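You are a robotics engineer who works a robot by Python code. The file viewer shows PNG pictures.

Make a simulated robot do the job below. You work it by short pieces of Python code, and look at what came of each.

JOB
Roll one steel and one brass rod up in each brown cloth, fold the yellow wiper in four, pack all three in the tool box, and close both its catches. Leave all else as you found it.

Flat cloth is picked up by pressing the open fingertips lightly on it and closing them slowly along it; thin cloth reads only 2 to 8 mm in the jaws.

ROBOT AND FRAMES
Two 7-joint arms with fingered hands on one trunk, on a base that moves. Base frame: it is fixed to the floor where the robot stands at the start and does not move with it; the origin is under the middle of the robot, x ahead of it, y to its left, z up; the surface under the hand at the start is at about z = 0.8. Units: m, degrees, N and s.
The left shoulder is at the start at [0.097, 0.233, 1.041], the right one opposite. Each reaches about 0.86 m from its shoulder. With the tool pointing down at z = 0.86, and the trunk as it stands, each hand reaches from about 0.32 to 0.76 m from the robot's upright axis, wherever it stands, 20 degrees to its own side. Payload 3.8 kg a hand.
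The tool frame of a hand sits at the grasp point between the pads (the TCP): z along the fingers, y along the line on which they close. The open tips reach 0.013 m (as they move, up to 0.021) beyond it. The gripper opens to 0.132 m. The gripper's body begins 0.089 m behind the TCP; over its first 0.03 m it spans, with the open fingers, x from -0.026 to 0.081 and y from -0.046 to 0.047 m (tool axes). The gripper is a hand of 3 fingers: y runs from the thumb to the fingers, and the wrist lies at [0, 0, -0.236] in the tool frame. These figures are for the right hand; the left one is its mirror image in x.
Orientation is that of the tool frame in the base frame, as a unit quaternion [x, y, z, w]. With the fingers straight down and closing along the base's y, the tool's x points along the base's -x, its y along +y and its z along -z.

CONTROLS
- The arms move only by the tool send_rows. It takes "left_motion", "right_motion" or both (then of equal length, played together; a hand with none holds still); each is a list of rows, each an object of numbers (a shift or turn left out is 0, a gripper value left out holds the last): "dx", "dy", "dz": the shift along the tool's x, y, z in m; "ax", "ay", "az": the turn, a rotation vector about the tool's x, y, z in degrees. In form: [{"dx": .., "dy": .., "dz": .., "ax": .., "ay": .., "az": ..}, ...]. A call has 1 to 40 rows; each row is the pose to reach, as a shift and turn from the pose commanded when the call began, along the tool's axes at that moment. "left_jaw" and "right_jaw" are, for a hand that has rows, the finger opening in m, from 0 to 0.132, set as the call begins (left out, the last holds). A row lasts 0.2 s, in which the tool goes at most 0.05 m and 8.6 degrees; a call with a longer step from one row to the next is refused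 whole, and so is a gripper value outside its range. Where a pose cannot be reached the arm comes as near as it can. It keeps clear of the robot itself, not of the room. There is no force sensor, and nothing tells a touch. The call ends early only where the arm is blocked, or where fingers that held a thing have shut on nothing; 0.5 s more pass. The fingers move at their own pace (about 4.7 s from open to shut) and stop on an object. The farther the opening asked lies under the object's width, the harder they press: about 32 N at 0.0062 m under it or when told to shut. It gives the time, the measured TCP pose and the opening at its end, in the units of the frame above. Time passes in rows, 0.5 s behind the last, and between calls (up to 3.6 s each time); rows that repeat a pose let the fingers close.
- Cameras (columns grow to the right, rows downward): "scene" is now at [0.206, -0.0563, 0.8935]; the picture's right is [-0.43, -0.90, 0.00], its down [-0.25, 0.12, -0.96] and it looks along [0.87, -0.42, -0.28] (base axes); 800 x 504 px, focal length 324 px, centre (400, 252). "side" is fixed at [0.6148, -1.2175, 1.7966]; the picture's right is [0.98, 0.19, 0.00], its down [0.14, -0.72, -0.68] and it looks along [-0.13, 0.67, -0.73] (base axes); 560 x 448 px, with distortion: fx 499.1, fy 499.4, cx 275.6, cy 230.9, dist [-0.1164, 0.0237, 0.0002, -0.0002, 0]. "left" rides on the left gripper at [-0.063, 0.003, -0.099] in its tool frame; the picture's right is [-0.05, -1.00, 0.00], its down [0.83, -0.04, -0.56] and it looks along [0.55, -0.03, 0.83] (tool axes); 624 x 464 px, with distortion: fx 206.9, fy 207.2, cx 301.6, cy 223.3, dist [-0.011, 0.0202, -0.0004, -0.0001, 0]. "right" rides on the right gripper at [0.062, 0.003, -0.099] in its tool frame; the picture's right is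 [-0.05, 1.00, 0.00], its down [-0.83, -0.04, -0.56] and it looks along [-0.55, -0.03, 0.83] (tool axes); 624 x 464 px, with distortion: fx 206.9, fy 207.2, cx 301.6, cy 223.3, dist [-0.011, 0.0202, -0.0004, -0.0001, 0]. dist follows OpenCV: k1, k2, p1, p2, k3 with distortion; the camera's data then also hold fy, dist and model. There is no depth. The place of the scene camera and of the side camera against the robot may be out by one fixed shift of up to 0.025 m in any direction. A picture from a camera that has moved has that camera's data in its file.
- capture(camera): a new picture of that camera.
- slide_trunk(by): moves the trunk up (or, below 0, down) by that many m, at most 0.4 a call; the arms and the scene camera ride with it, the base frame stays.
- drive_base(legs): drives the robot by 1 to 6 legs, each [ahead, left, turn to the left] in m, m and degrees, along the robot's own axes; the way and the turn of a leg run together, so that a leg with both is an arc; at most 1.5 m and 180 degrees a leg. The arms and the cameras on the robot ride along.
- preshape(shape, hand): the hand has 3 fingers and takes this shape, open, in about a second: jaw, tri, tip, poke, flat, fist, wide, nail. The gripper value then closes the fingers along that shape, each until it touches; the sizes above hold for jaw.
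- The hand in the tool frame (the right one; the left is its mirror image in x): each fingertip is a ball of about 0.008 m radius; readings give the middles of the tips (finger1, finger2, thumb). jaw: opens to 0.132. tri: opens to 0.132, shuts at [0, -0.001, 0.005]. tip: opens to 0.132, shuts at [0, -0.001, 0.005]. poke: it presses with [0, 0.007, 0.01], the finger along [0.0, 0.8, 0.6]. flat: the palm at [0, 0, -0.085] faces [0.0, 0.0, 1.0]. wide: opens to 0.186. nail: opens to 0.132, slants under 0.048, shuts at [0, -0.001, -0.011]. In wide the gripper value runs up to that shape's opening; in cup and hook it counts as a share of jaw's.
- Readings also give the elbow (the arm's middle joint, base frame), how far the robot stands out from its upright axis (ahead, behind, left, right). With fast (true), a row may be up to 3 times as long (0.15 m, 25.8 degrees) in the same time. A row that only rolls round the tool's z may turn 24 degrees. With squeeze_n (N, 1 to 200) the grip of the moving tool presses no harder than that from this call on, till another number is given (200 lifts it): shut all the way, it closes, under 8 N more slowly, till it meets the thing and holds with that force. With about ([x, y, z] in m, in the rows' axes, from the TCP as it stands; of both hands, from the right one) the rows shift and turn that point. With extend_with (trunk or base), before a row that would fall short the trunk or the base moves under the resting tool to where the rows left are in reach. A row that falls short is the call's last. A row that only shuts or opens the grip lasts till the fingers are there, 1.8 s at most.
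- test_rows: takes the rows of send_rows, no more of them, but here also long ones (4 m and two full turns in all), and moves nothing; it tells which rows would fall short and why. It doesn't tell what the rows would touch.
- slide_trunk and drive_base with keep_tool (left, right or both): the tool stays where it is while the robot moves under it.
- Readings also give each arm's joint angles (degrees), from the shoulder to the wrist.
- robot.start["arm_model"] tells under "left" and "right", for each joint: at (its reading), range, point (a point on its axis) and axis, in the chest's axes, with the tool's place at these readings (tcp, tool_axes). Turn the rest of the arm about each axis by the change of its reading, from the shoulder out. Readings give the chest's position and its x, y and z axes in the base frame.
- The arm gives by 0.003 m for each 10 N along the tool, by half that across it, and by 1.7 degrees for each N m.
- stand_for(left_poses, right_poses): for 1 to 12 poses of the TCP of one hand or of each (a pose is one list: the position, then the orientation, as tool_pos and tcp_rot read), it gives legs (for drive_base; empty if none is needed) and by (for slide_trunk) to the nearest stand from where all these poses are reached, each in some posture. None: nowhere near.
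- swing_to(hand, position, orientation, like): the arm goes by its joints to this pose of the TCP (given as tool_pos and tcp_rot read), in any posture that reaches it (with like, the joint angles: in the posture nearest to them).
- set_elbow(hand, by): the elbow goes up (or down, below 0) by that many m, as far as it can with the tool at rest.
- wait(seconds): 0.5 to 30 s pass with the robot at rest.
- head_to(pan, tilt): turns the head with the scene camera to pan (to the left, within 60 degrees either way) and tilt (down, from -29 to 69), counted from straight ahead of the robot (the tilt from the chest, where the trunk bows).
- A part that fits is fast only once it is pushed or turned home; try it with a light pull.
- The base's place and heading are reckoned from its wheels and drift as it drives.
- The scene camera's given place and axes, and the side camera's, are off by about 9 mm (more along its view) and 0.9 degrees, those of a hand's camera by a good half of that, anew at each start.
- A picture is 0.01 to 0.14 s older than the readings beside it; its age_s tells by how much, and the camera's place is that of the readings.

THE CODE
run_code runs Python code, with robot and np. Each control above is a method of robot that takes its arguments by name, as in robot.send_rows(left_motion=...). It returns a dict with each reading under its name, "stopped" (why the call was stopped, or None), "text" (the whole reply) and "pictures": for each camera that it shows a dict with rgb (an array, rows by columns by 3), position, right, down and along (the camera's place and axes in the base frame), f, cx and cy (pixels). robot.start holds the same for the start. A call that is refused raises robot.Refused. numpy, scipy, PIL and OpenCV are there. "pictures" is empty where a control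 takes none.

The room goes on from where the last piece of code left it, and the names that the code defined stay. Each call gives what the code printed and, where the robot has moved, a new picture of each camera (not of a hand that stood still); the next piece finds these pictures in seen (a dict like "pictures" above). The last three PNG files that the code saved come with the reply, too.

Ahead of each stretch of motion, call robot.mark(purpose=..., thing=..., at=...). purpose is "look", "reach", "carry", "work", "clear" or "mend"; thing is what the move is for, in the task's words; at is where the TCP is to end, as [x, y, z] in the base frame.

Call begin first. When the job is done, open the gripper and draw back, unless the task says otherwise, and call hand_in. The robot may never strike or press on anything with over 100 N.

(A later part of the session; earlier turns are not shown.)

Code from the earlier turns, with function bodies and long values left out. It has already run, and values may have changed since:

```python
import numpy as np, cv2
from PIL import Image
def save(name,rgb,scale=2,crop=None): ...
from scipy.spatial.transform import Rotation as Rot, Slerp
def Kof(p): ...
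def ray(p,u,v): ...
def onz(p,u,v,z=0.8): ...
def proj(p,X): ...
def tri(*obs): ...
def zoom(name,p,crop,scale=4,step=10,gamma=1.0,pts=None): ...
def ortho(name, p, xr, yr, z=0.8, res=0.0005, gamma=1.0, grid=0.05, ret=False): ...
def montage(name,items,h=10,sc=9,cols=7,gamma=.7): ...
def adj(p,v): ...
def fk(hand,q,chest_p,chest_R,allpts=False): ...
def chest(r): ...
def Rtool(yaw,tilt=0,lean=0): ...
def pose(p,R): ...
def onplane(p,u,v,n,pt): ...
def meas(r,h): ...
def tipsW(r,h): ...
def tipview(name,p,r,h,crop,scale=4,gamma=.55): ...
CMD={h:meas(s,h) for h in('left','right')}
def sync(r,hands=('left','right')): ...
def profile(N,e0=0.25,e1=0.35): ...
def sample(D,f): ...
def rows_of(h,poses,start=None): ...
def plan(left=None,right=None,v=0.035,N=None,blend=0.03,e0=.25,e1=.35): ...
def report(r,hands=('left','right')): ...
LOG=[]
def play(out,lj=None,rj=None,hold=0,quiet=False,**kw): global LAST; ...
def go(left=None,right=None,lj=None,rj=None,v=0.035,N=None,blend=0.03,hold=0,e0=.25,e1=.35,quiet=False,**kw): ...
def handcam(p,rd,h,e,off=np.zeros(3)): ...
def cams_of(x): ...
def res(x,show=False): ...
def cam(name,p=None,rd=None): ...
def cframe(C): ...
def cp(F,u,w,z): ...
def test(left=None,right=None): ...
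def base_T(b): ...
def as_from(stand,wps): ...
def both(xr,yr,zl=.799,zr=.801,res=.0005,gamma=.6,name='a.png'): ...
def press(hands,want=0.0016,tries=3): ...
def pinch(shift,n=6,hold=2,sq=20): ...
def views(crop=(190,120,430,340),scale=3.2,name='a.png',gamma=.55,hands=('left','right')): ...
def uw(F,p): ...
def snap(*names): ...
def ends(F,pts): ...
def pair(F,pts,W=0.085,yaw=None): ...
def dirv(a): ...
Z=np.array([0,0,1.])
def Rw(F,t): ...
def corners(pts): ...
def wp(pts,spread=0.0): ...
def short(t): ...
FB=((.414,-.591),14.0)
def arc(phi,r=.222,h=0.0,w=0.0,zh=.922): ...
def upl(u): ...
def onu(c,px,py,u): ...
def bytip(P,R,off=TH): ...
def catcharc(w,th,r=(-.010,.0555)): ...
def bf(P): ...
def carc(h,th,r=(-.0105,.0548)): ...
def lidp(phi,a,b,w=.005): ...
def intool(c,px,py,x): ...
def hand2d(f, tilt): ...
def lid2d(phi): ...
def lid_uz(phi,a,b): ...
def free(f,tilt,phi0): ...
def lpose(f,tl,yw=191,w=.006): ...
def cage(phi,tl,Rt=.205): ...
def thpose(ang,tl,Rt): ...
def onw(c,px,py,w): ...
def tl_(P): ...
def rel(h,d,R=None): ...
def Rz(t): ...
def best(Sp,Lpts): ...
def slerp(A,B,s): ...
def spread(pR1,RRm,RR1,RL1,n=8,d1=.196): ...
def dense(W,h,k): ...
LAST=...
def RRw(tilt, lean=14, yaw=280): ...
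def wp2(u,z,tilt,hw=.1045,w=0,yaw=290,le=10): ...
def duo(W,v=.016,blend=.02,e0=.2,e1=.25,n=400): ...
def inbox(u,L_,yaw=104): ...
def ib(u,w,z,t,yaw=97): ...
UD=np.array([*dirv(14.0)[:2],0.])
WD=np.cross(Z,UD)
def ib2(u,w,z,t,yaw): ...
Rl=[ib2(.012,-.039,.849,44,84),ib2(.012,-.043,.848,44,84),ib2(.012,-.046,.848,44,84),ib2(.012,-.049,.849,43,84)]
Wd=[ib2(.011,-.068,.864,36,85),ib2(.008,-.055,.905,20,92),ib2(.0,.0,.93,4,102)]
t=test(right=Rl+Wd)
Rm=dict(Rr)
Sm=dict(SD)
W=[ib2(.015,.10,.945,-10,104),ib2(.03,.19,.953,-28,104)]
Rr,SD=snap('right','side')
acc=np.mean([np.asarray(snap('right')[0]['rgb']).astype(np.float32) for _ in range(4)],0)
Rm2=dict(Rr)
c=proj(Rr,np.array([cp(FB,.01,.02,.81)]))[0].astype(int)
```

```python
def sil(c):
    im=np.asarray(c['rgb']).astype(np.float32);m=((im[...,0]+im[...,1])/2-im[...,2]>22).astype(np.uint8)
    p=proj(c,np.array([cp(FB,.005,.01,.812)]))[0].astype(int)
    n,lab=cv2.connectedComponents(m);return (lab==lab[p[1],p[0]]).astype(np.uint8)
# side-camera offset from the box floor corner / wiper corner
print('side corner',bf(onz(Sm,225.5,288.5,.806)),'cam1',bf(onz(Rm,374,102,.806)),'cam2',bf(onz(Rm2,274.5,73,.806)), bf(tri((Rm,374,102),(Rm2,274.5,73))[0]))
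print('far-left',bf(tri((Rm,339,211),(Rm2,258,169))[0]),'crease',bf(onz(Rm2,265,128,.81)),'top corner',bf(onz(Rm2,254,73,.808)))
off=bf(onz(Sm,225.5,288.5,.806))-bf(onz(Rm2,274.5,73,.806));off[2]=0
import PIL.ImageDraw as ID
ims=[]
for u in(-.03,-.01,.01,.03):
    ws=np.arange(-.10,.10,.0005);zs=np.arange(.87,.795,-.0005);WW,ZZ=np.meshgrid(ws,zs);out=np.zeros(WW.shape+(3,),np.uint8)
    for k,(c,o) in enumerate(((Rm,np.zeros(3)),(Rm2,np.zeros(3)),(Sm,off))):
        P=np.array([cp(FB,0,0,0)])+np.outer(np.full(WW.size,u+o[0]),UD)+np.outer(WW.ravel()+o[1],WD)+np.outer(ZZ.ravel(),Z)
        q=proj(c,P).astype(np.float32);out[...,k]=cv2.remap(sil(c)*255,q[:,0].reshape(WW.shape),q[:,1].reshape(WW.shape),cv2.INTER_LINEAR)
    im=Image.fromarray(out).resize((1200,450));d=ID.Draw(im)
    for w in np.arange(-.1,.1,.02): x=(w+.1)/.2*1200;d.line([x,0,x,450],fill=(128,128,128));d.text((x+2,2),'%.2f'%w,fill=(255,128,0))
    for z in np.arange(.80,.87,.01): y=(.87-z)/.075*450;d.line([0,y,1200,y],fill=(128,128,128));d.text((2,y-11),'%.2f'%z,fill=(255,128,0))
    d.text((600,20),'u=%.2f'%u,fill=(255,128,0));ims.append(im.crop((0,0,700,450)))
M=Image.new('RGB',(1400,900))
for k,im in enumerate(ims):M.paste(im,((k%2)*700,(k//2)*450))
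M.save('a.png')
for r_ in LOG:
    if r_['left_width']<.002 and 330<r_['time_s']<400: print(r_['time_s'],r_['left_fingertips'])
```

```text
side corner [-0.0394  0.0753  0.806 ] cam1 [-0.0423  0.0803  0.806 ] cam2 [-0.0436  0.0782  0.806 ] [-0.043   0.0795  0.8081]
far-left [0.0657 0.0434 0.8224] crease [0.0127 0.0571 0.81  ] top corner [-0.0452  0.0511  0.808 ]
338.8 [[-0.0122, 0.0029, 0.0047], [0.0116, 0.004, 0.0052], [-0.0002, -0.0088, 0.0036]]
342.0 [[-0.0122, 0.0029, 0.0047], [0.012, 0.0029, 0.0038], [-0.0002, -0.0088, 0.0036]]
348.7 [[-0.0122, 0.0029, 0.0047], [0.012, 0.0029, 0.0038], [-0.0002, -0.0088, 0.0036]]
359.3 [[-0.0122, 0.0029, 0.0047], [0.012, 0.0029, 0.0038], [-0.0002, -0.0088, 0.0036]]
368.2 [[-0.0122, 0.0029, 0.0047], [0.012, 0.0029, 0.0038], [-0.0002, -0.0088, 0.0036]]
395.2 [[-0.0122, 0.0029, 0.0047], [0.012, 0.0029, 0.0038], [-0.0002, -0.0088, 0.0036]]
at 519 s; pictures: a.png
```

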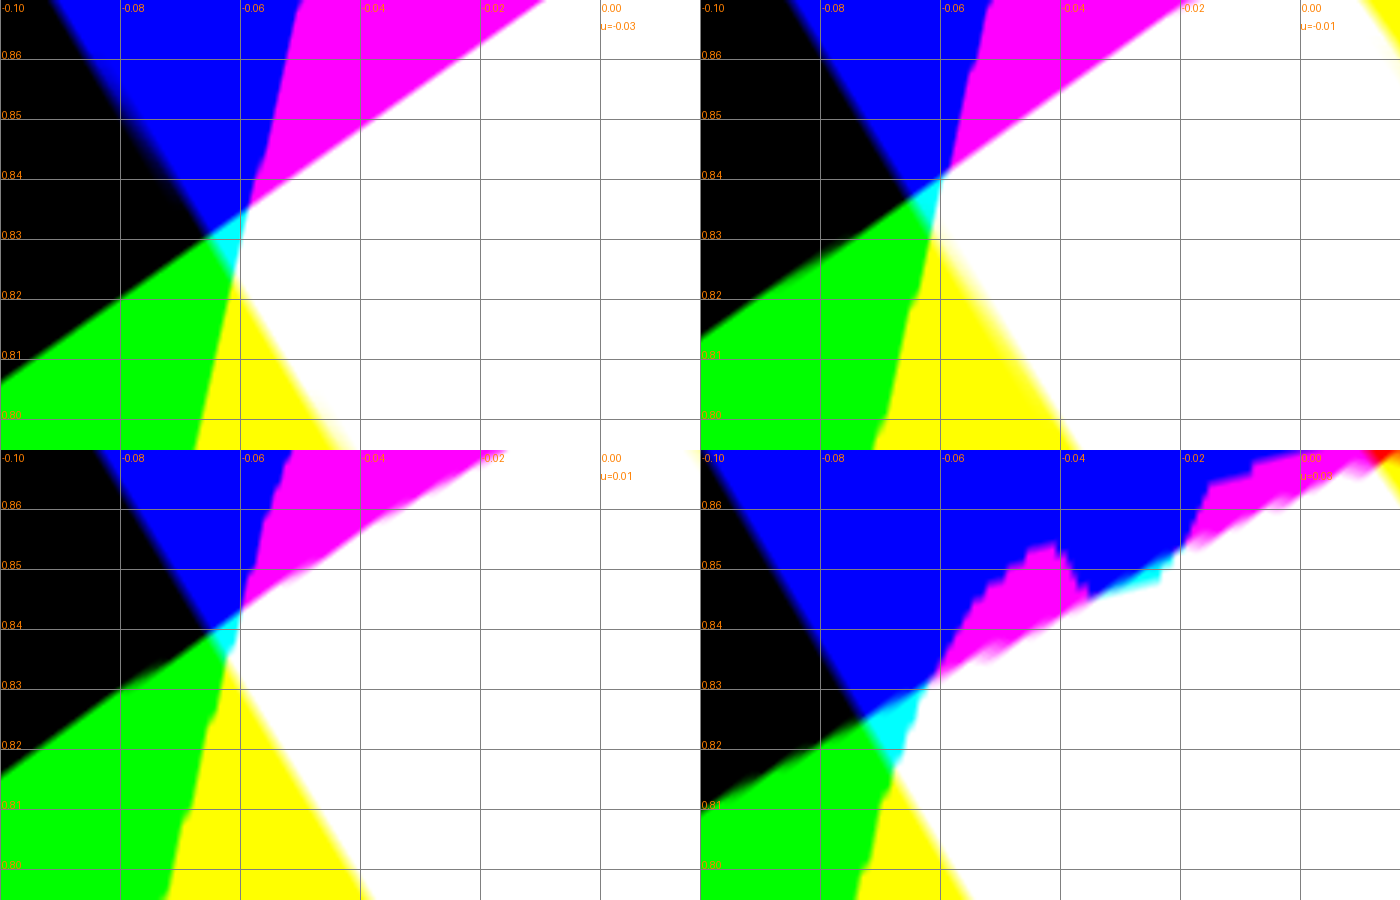

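```python
print('rim corners',bf(onz(Rm2,106,189,.923)),bf(onz(Rm2,333,262,.923)),bf(onz(Rm,86,328,.923)),bf(onz(Rm,543,279,.923)))
def ib3(u,w,z,t,yaw=-76,dz=-10): return (cp(FB,u,w,z),Rz(dz)@Rot.from_rotvec(np.radians(t)*UD).as_matrix()@Rtool(yaw))
def rimclear(p,R,wall=-.195):
    best=1
    for u in np.arange(-.1,.1,.005):
        d=(cp(FB,u,wall,.923)-p)@R;s=-d[2]
        rad=np.interp(s,[0,.04,.09,.10,.14,.16,.21,.236,.27],[.03,.06,.045,.047,.047,.034,.034,.04,.02])
        best=min(best,np.hypot(d[0],d[1])-rad)
    return round(best,3)
W=[ib3(.015,.13,.95,-12,45,0),ib3(0,.04,.93,10,-35,-4),ib3(-.008,-.055,.885,32,-76),ib3(-.008,-.060,.852,37),ib3(-.005,-.049,.840,41)]
W2=[ib3(-.003,-.037,.835,43)]
print([rimclear(*w) for w in W+W2],rimclear(*ib2(.012,-.049,.849,43,84)))
print([np.round(bf(w[0]+w[1]@np.array([.087,0,-.10])),3) for w in W[2:]+W2])
print(short(test(right=W+W2+[ib3(0,.0,.89,30),ib3(0,.08,.98,5)])))
```

```text
rim corners [ 0.0936 -0.1948  0.923 ] [0.0926 0.1969 0.923 ] [ 0.0894 -0.1918  0.923 ] [0.0971 0.1988 0.923 ]
[np.float64(0.282), np.float64(0.177), np.float64(0.052), np.float64(0.019), np.float64(0.022), np.float64(0.023)] 0.018
[array([ 0.068, -0.122,  0.97 ]), array([ 0.067, -0.134,  0.932]), array([ 0.069, -0.129,  0.916]), array([ 0.071, -0.119,  0.908])]
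right hand would fall short: row 3, 4, 5, 6, 7, 8 (row 3: joint 2, 7 at its end (1 is at the shoulder); short by 0.034 m and 96.0 degrees; another posture of the arm reaches the last pose; with extend_with the robot looks for a place from which the rows are in reach)
at 519 s; pictures: scene, side
```

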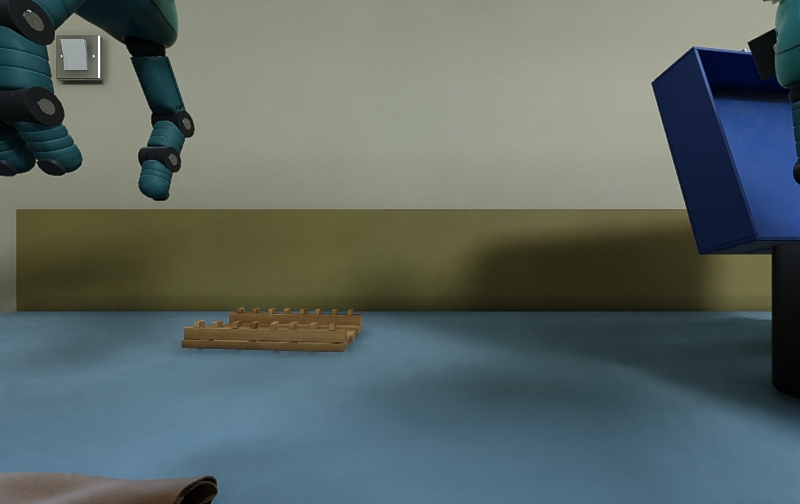

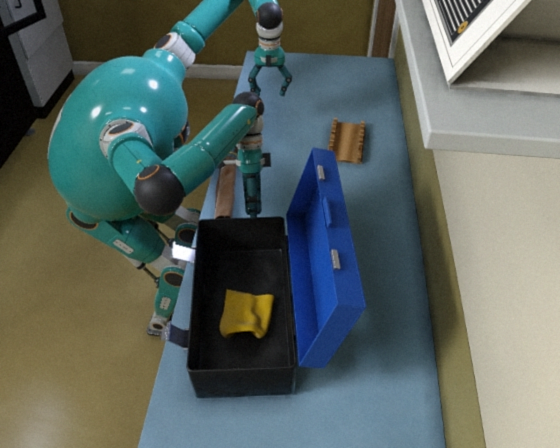

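```python
def rows_of(h,poses,start=None):
    p0,R0=start or CMD[h];rows=[];prev=np.zeros(3)
    for p,R in poses:
        d=R0.T@(p-p0);a=np.degrees(Rot.from_matrix(R0.T@R).as_rotvec());n_=np.linalg.norm(a)
        if n_>60:
            b=a*(1-360/n_)
            if np.linalg.norm(b-prev)<np.linalg.norm(a-prev) and np.linalg.norm(prev)>100: a=b
        prev=a
        rows.append(dict(dx=float(d[0]),dy=float(d[1]),dz=float(d[2]),ax=float(a[0]),ay=float(a[1]),az=float(a[2])))
    return rows
print(short(test(right=W+W2+[ib3(0,.0,.89,30),ib3(0,.08,.98,5)])))
o=plan(right=W,v=.035,blend=.02);print(len(o['right']))
```

```text
every row is in reach
35
at 519 s; pictures: scene, side
```

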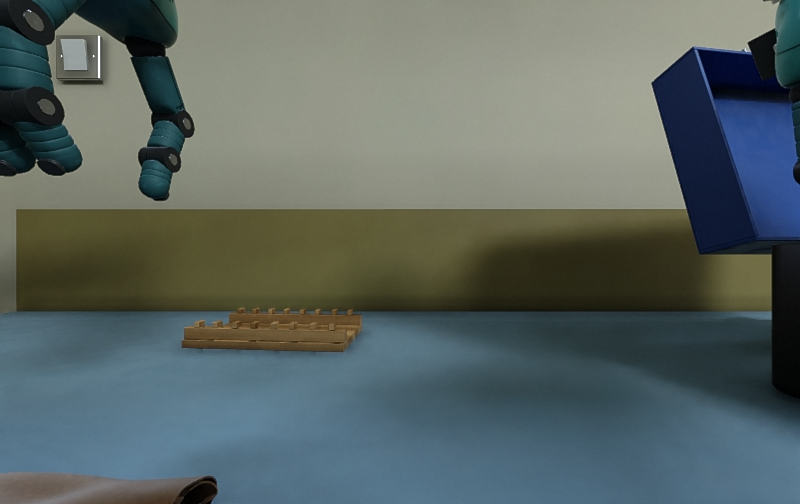

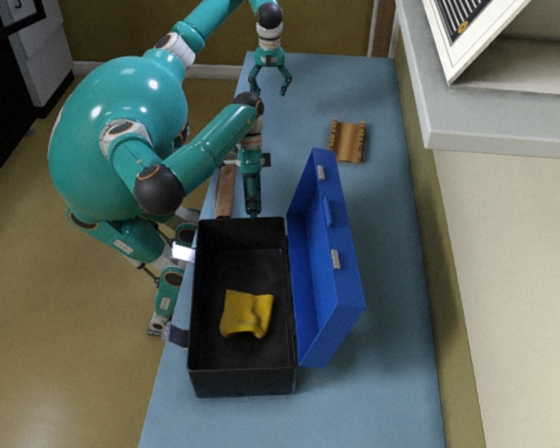

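```python
robot.mark(purpose='mend',thing='yellow wiper',at=list(map(float,W2[-1][0])))
r=go(right=W[:4],rj=.034,v=.035,blend=.02)
Rr,SD=snap('right','side')
tipview('a.png',Rr,LAST,'right',(140,60,440,300),3.6)
print([np.round(bf(t),4) for t in tipsW(LAST,'right')])
nose=np.array([cp(FB,u,-.061,z) for u,z in((-.03,.83),(-.01,.836),(.01,.838),(.03,.825))])
zoom('b.png',Rr,(140,60,440,300),3.6,gamma=.55,pts=nose)
```

```text
right at [ 0.4209 -0.6514  0.852 ] err mm [ 0.1 -0.2  0. ] rot err [-0.2 -0.2 -0.2] w 0.033 q [108.0, 105.6, -106.5, 53.0, 151.0, -97.2, 54.5]
t 526.1 stopped None chest [0.0153, -0.0972, 1.0312]
[array([ 0.0004, -0.0781,  0.8322]), array([-0.0223, -0.0753,  0.8328]), array([-0.0033, -0.0371,  0.8647])]
at 526 s; pictures: scene, right, side, a.png, b.png
```

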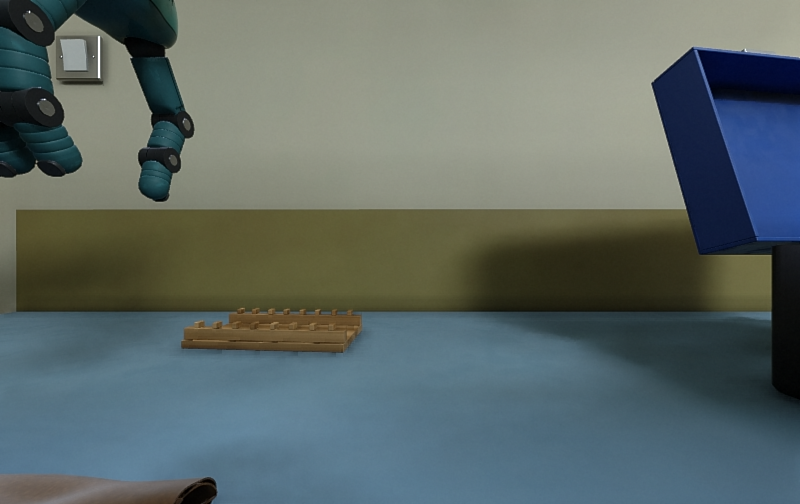

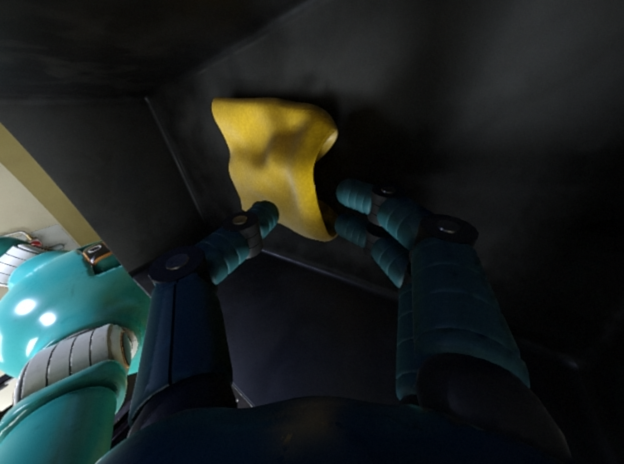

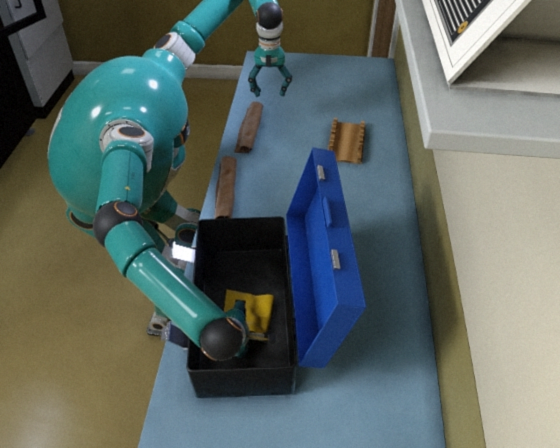

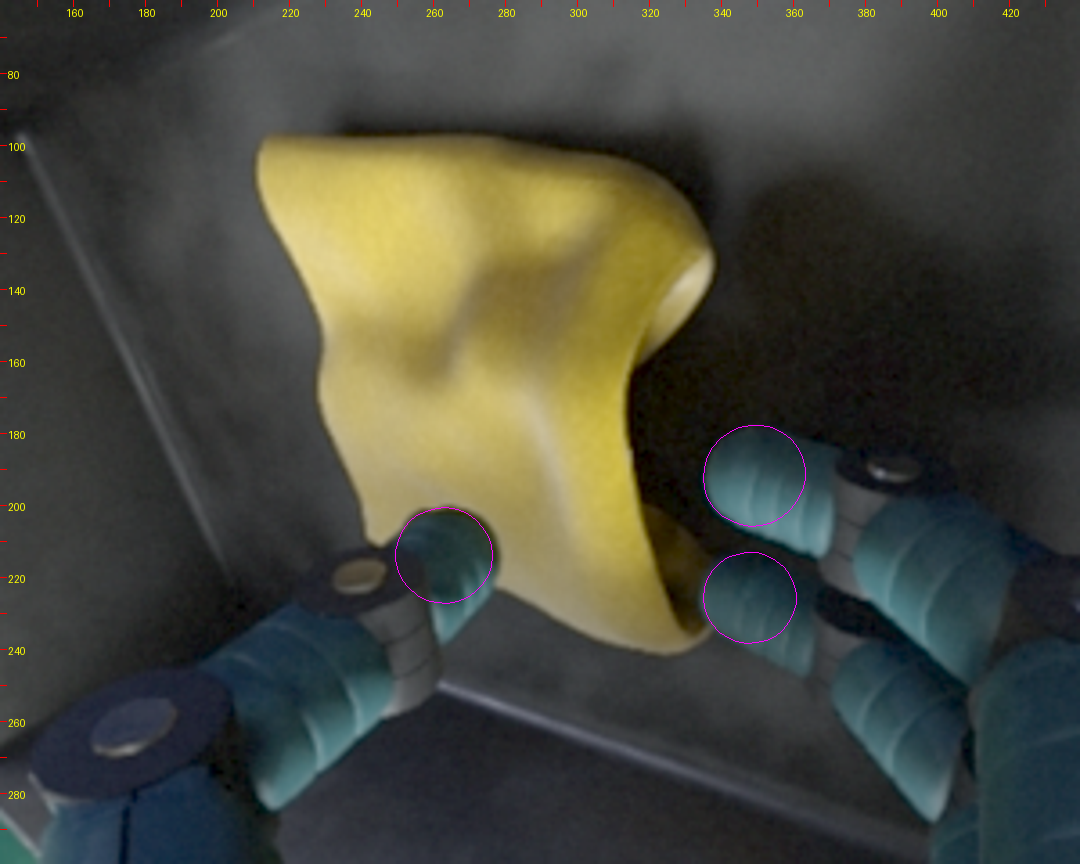

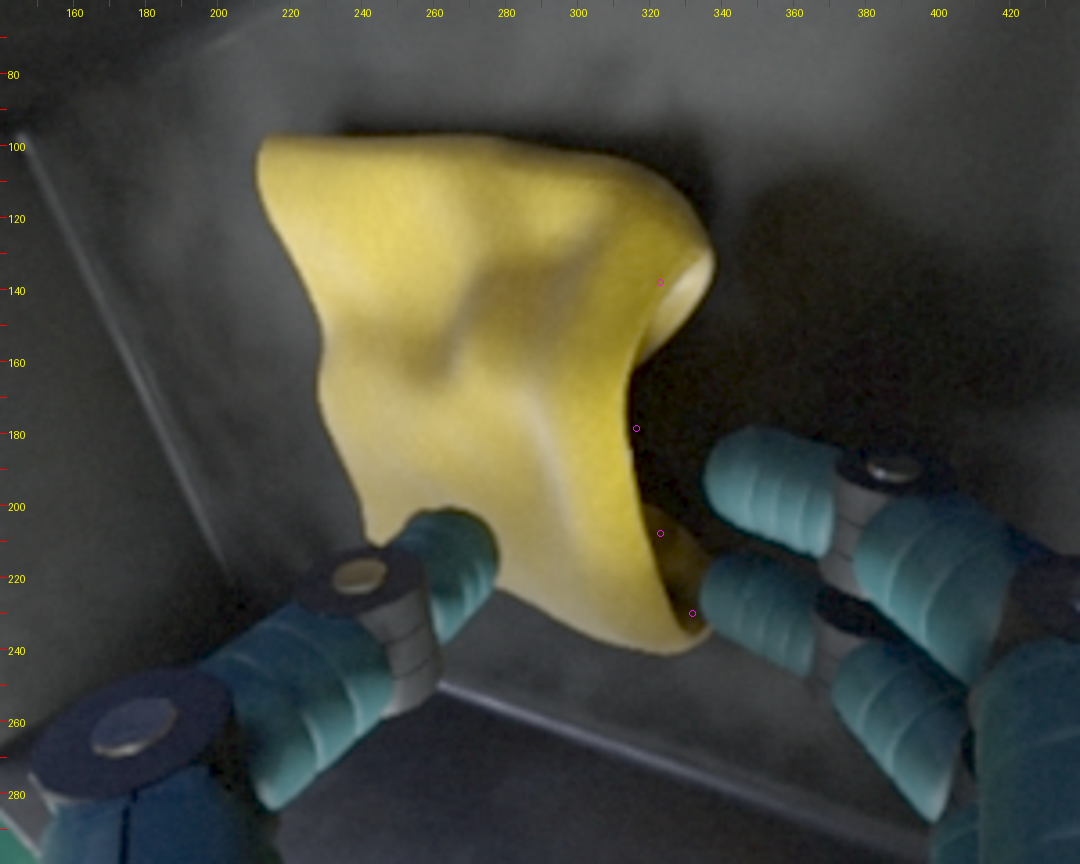

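```python
W2=[ib3(.001,-.054,.840,41),ib3(.005,-.034,.8355,43)]
r=go(right=W2,v=.008,blend=.008)
Rr,SD=snap('right','side')
tipview('a.png',Rr,LAST,'right',(140,60,440,300),3.6)
print([np.round(bf(t),4) for t in tipsW(LAST,'right')])
```

```text
right at [ 0.4271 -0.6225  0.8354] err mm [ 0.   0.3 -0.1] rot err [-0.  -0.  -0.2] w 0.033 q [103.5, 103.3, -107.1, 54.2, 159.1, -96.1, 53.2]
t 527.8 stopped None chest [0.0151, -0.0971, 1.0312]
[array([ 0.0138, -0.0493,  0.814 ]), array([-0.009 , -0.0466,  0.8144]), array([ 0.0095, -0.0121,  0.8505])]
at 528 s; pictures: scene, right, side, a.png
```

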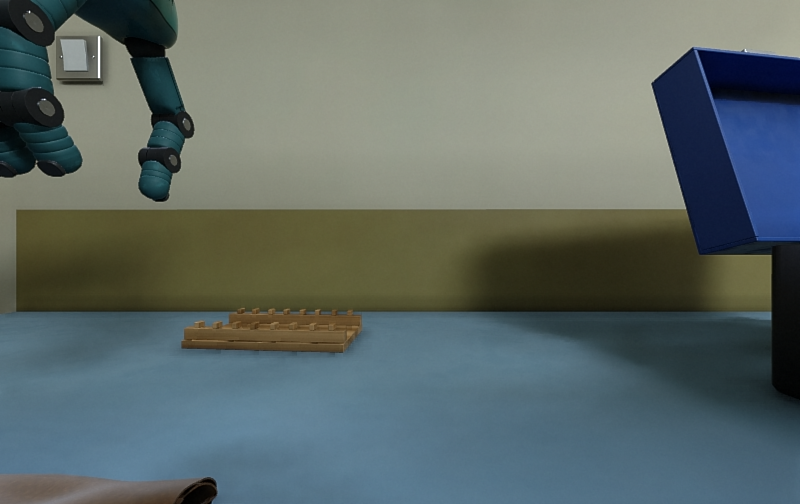

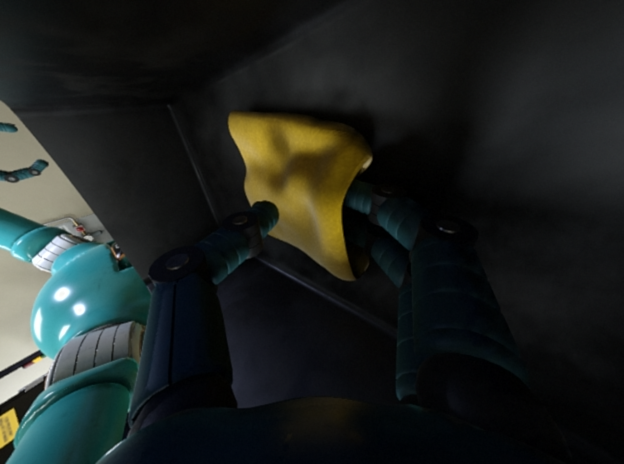

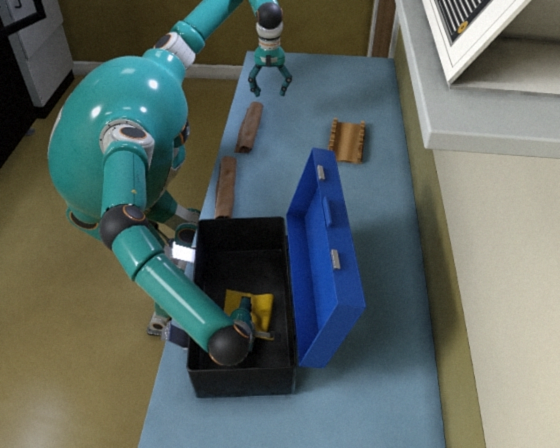

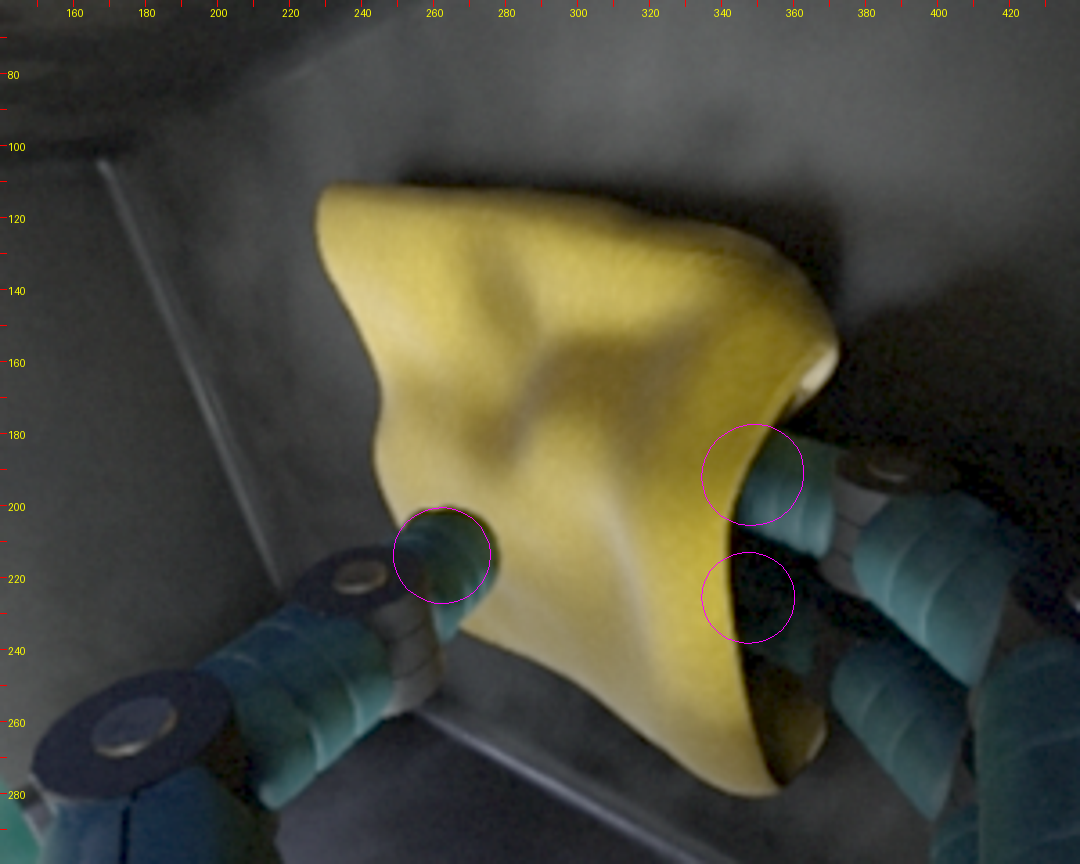

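```python
print(proj(Rr,np.array([cp(FB,.0657,.0434,.8224),cp(FB,.005,-.061,.838)])))
yt=CMD['right'][1][:,1]
r=pinch({'right':.008*yt},n=5,hold=3,sq=20);print(r['right_fingertips'])
Rr,SD=snap('right','side')
tipview('a.png',Rr,LAST,'right',(140,60,440,300),3.6)
```

```text
[[228.6372 117.6835]
 [343.6727 228.1921]]
right at [ 0.4274 -0.628   0.83  ] err mm [-0.1  0.6 -0. ] rot err [-0.  -0.  -0.2] w 0.0 q [102.1, 102.1, -107.4, 51.8, 160.2, -96.8, 51.6]
t 529.9 stopped None chest [0.0151, -0.0971, 1.0312]
[[0.0119, 0.0054, 0.0075], [-0.0118, 0.0047, 0.0063], [-0.0003, -0.0093, 0.0056]]
at 530 s; pictures: scene, right, side, a.png
```

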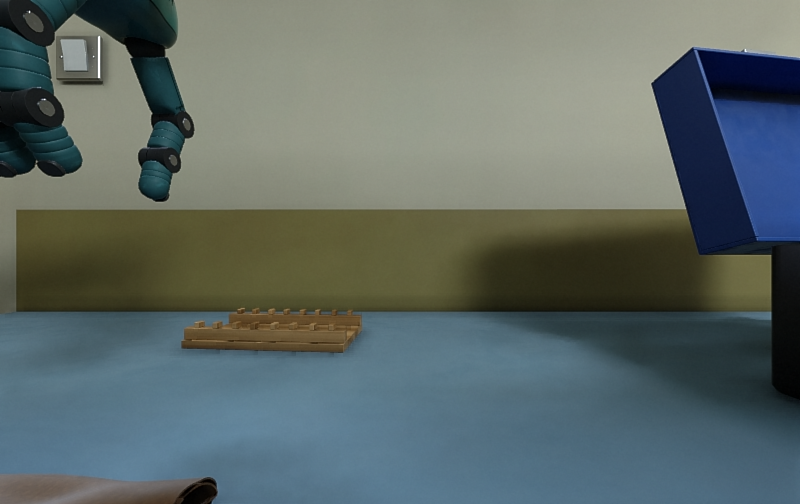

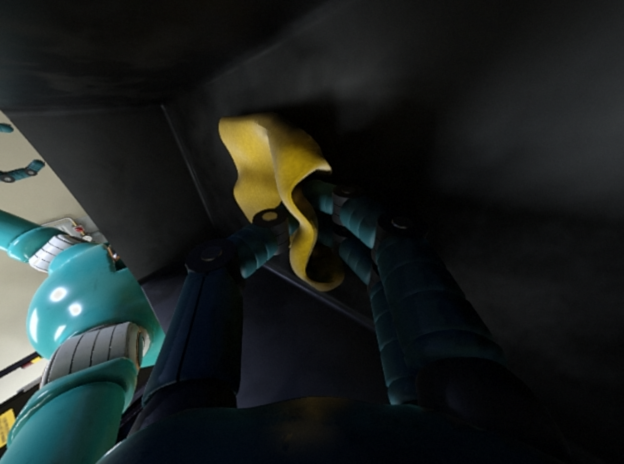

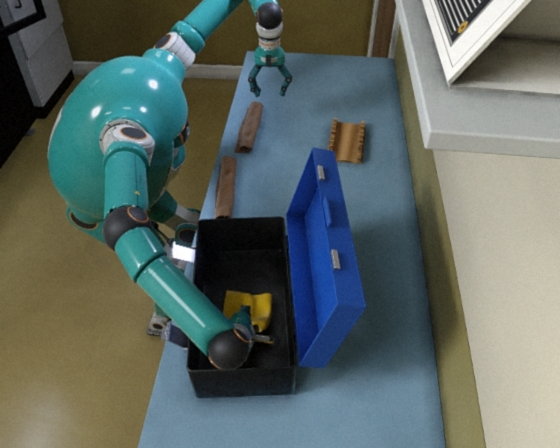

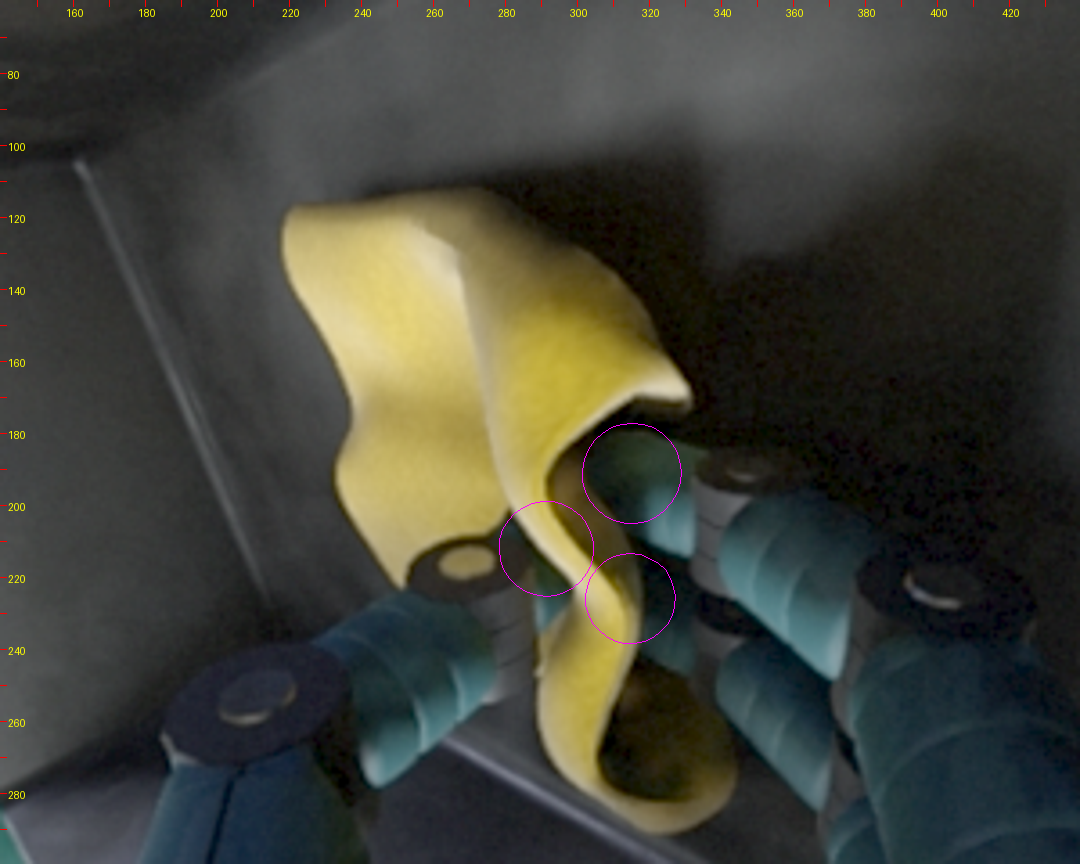

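```python
W=[ib3(.003,-.02,.86,34),ib3(0,.03,.925,16),ib3(0,.085,.975,2)]
print(short(test(right=W)))
robot.mark(purpose='mend',thing='yellow wiper',at=list(map(float,W[-1][0])))
r=go(right=W,v=.016,blend=.02,hold=2);print(r['right_fingertips'])
Rr,SD=snap('right','side')
def avg(n,k=5):
    c=snap(n)[0];c=dict(c);c['rgb']=np.mean([np.asarray(snap(n)[0]['rgb']).astype(np.float32) for _ in range(k)],0);return c
Sm=avg('side');zoom('a.png',Sm,(200,210,290,310),10,gamma=.6)
zoom('b.png',Rr,(200,70,420,320),4,gamma=.6)
```

```text
every row is in reach
right at [ 0.3939 -0.5082  0.975 ] err mm [0.5 0.3 0. ] rot err [-0.  -0.1 -0.2] w 0.0 q [127.2, 116.1, -76.3, 109.8, 112.7, -103.8, 116.2]
t 534.2 stopped None chest [0.0155, -0.0969, 1.0301]
[[0.0115, 0.0041, 0.0065], [-0.0115, 0.0046, 0.0054], [-0.0003, -0.0093, 0.0056]]
at 534 s; pictures: scene, right, side, a.png, b.png
```

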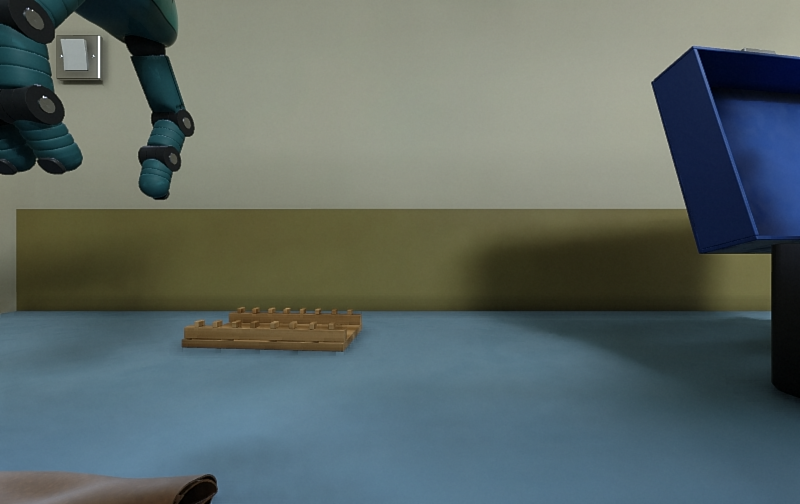

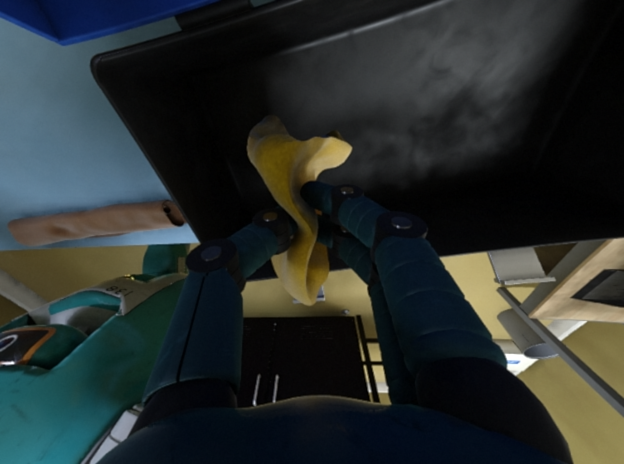

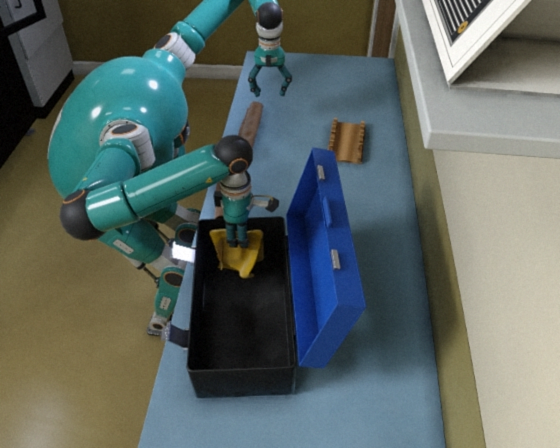

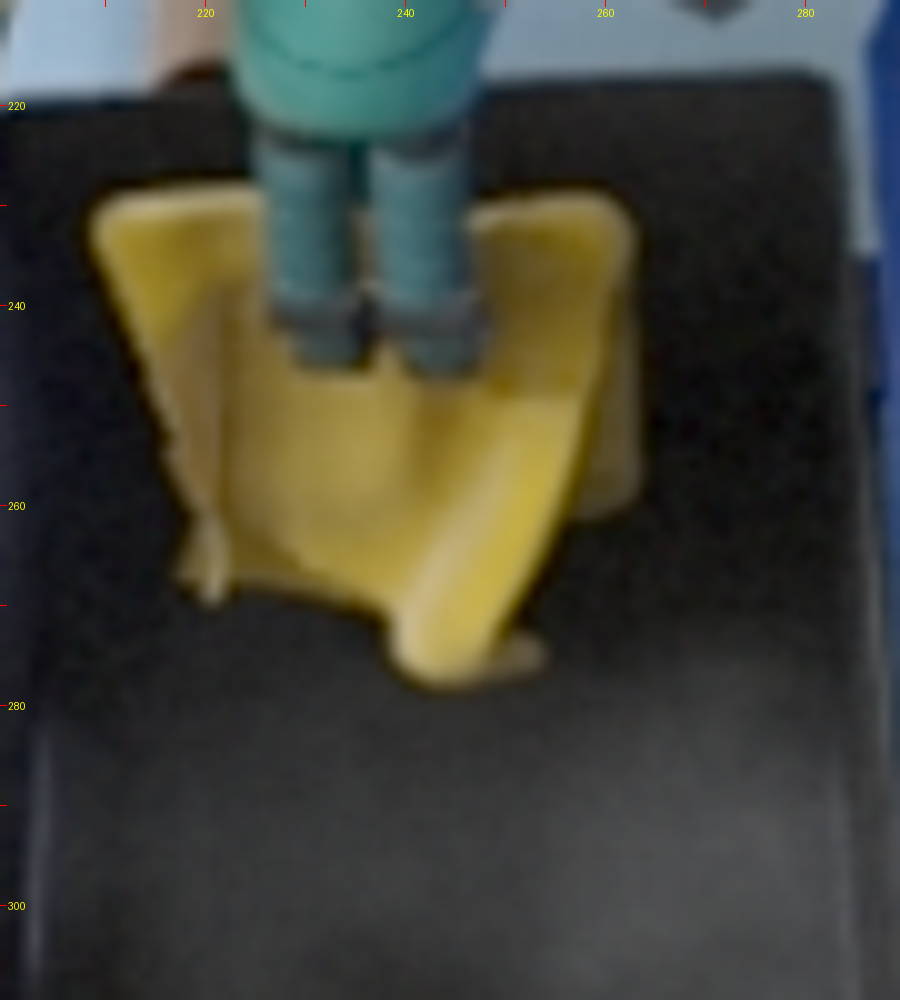

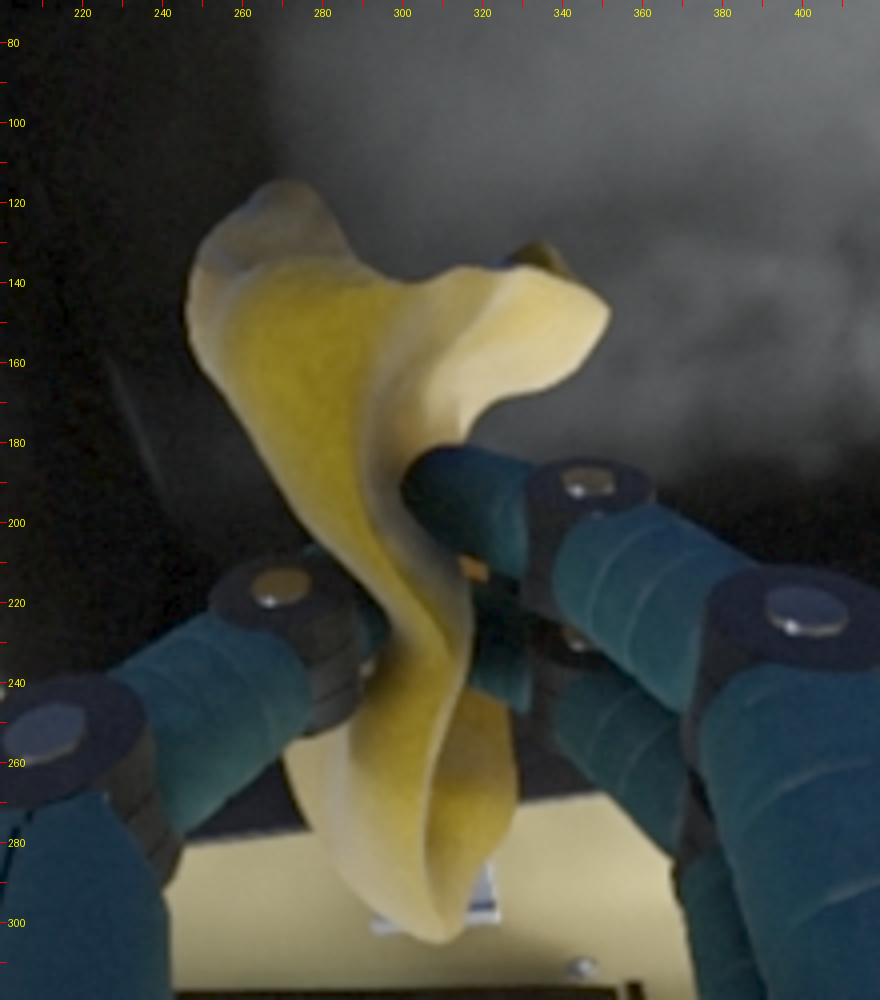

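```python
p_=CMD['right'][0]
tw=tipsW(LAST,'right');print('tips in side',proj(Sm,tw))
So=dict(Sm);So['position']=np.array(Sm['position'])-(off[0]*UD+off[1]*WD);print(off,proj(So,tw))
for nm,s,q in(('fin tip',(245,277),(352,147)),('fin tip2',(241,275),(352,147)),('small lobe',(253,275),(334,130)),('thumb far',(262,260),(272,115)),('ridge far',(261,230),(275,135)),('ridge near',(210,230),(308,304)),('hem mid',(237,271),(316,180)),('hem 2',(228,268),(318,211)),('near corner',(221,270),(320,212)),('near corner2',(217,267),(320,212))):
    X,e=tri((So,*s),(Rr,*q));print(nm,np.round(bf(X),3),e)
for z in(.85,.87):
    print(z,[np.round(bf(onz(So,*s,z))[:2],3).tolist() for s in((217,267),(221,270),(230,269),(238,271),(239,275),(244,278),(249,276),(254,275),(257,261),(263,259))])
Rm3=avg('right',4);zoom('a.png',Rm3,(240,100,370,250),8,gamma=.5)
```

```text
tips in side [[242.6204 242.2009]
 [232.2146 241.1361]
 [238.3267 236.8034]]
[ 0.0042 -0.0029  0.    ] [[244.5554 243.1104]
 [234.1288 242.0429]
 [240.238  237.6963]]
fin tip [0.009 0.044 0.892] [0.0011, 0.0011]
fin tip2 [0.005 0.045 0.896] [0.0061, 0.0061]
small lobe [0.025 0.056 0.884] [0.0003, 0.0003]
thumb far [0.048 0.107 0.874] [0.0002, 0.0002]
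ridge far [0.05  0.084 1.002] [0.0015, 0.0015]
ridge near [-0.062  0.098  0.992] [0.0022, 0.0022]
hem mid [-0.015  0.078  0.876] [0.0045, 0.0045]
hem 2 [-0.037  0.079  0.894] [0.0087, 0.0087]
near corner [-0.051  0.081  0.88 ] [0.0043, 0.0043]
near corner2 [-0.056  0.084  0.882] [0.0015, 0.0015]
0.85 [[-0.061, 0.111], [-0.051, 0.101], [-0.03, 0.103], [-0.01, 0.096], [-0.008, 0.084], [0.004, 0.074], [0.016, 0.079], [0.027, 0.082], [0.036, 0.124], [0.051, 0.129]]
0.87 [[-0.059, 0.095], [-0.049, 0.085], [-0.028, 0.087], [-0.009, 0.08], [-0.007, 0.068], [0.004, 0.059], [0.016, 0.064], [0.028, 0.066], [0.036, 0.107], [0.05, 0.113]]
at 534 s; pictures: a.png
```

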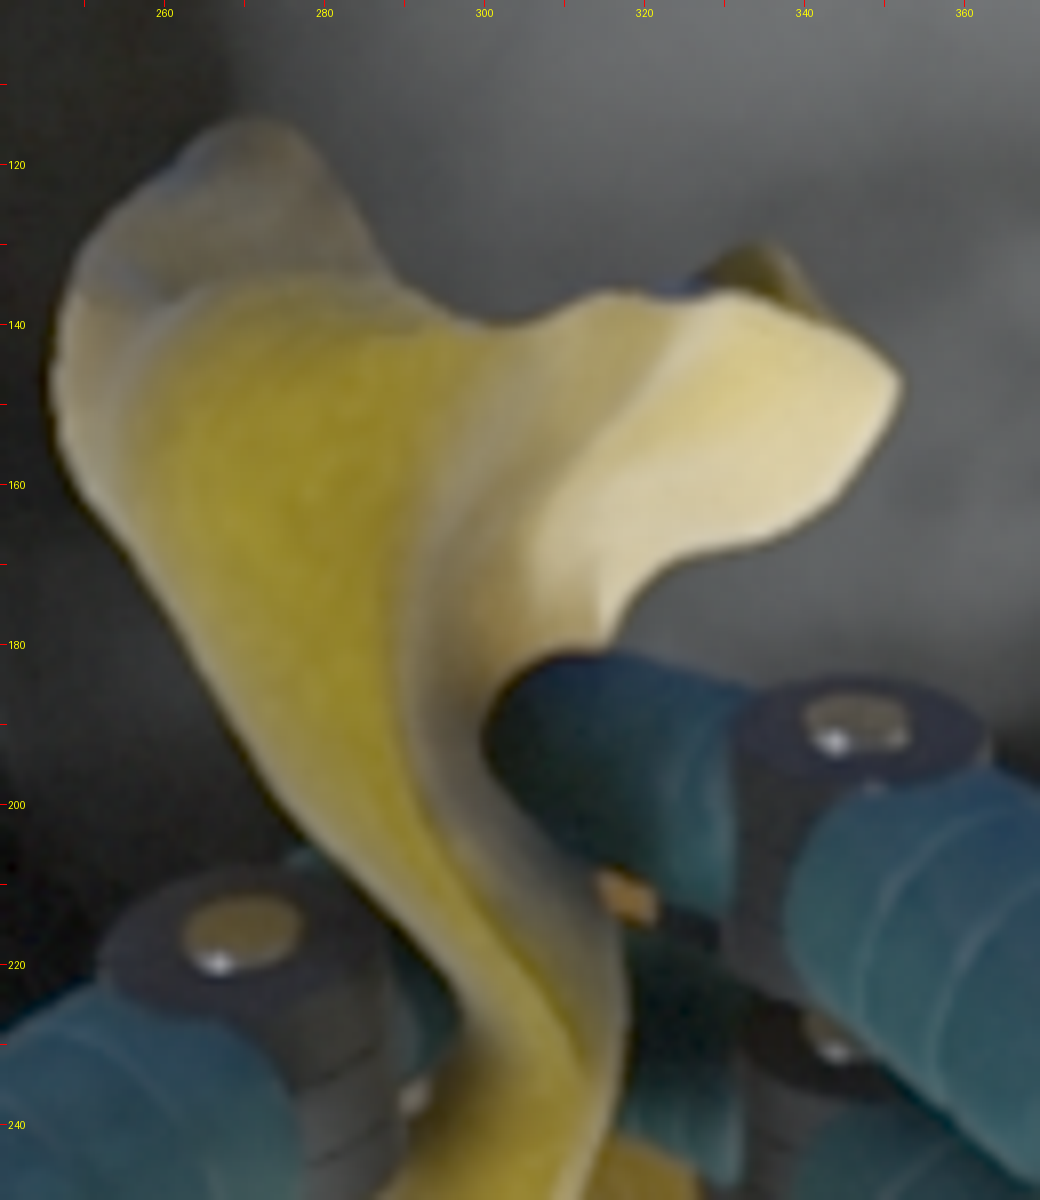

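```python
W=[ib3(-.004,.0,.972,-10,dz=-6),ib3(-.007,-.10,.958,-22,dz=-3),ib3(-.007,-.092,.93,-26,dz=-3),ib3(-.007,-.06,.90,-32,dz=-3),ib3(-.007,-.015,.87,-39,dz=-3),ib3(-.007,.035,.848,-44,dz=-3)]
def rimclearL(p,R): return rimclear(p,R,.195)
print([rimclearL(*w) for w in W],[np.round(bf(w[0]+w[1]@np.array([.087,0,-.10])),3) for w in W[-2:]])
t=test(right=W+[ib3(-.007,.047,.846,-43,dz=-3),ib3(-.007,.066,.864,-35,dz=-3),ib3(-.007,.05,.90,-15,dz=-3)]);print(short(t))
if 'every row' in t:
    robot.mark(purpose='mend',thing='yellow wiper',at=list(map(float,W[-1][0])))
    go(right=W[:2],v=.028,blend=.03,e1=.5,quiet=True)
    r=go(right=W[2:],v=.013,blend=.02,e0=.15);print(r['right_fingertips'])
    Rr,SD=snap('right','side')
    Sm=avg('side');zoom('a.png',Sm,(200,260,300,360),9,gamma=.6)
    zoom('b.png',Rr,(180,40,480,320),3.4,gamma=.6)
```

```text
[np.float64(0.171), np.float64(0.238), np.float64(0.214), np.float64(0.167), np.float64(0.096), np.float64(0.029)] [array([0.083, 0.043, 0.948]), array([0.084, 0.1  , 0.92 ])]
every row is in reach
right at [ 0.399  -0.5585  0.8481] err mm [0.3 0.2 0.1] rot err [ 0.2  0.1 -0. ] w 0.0 q [108.4, 105.7, -86.8, 134.3, 63.9, -105.2, 137.2]
t 540.9 stopped None chest [0.0154, -0.0969, 1.0301]
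[[0.0115, 0.0041, 0.0065], [-0.0115, 0.0046, 0.0054], [-0.0003, -0.0093, 0.0056]]
at 541 s; pictures: scene, right, side, a.png, b.png
```

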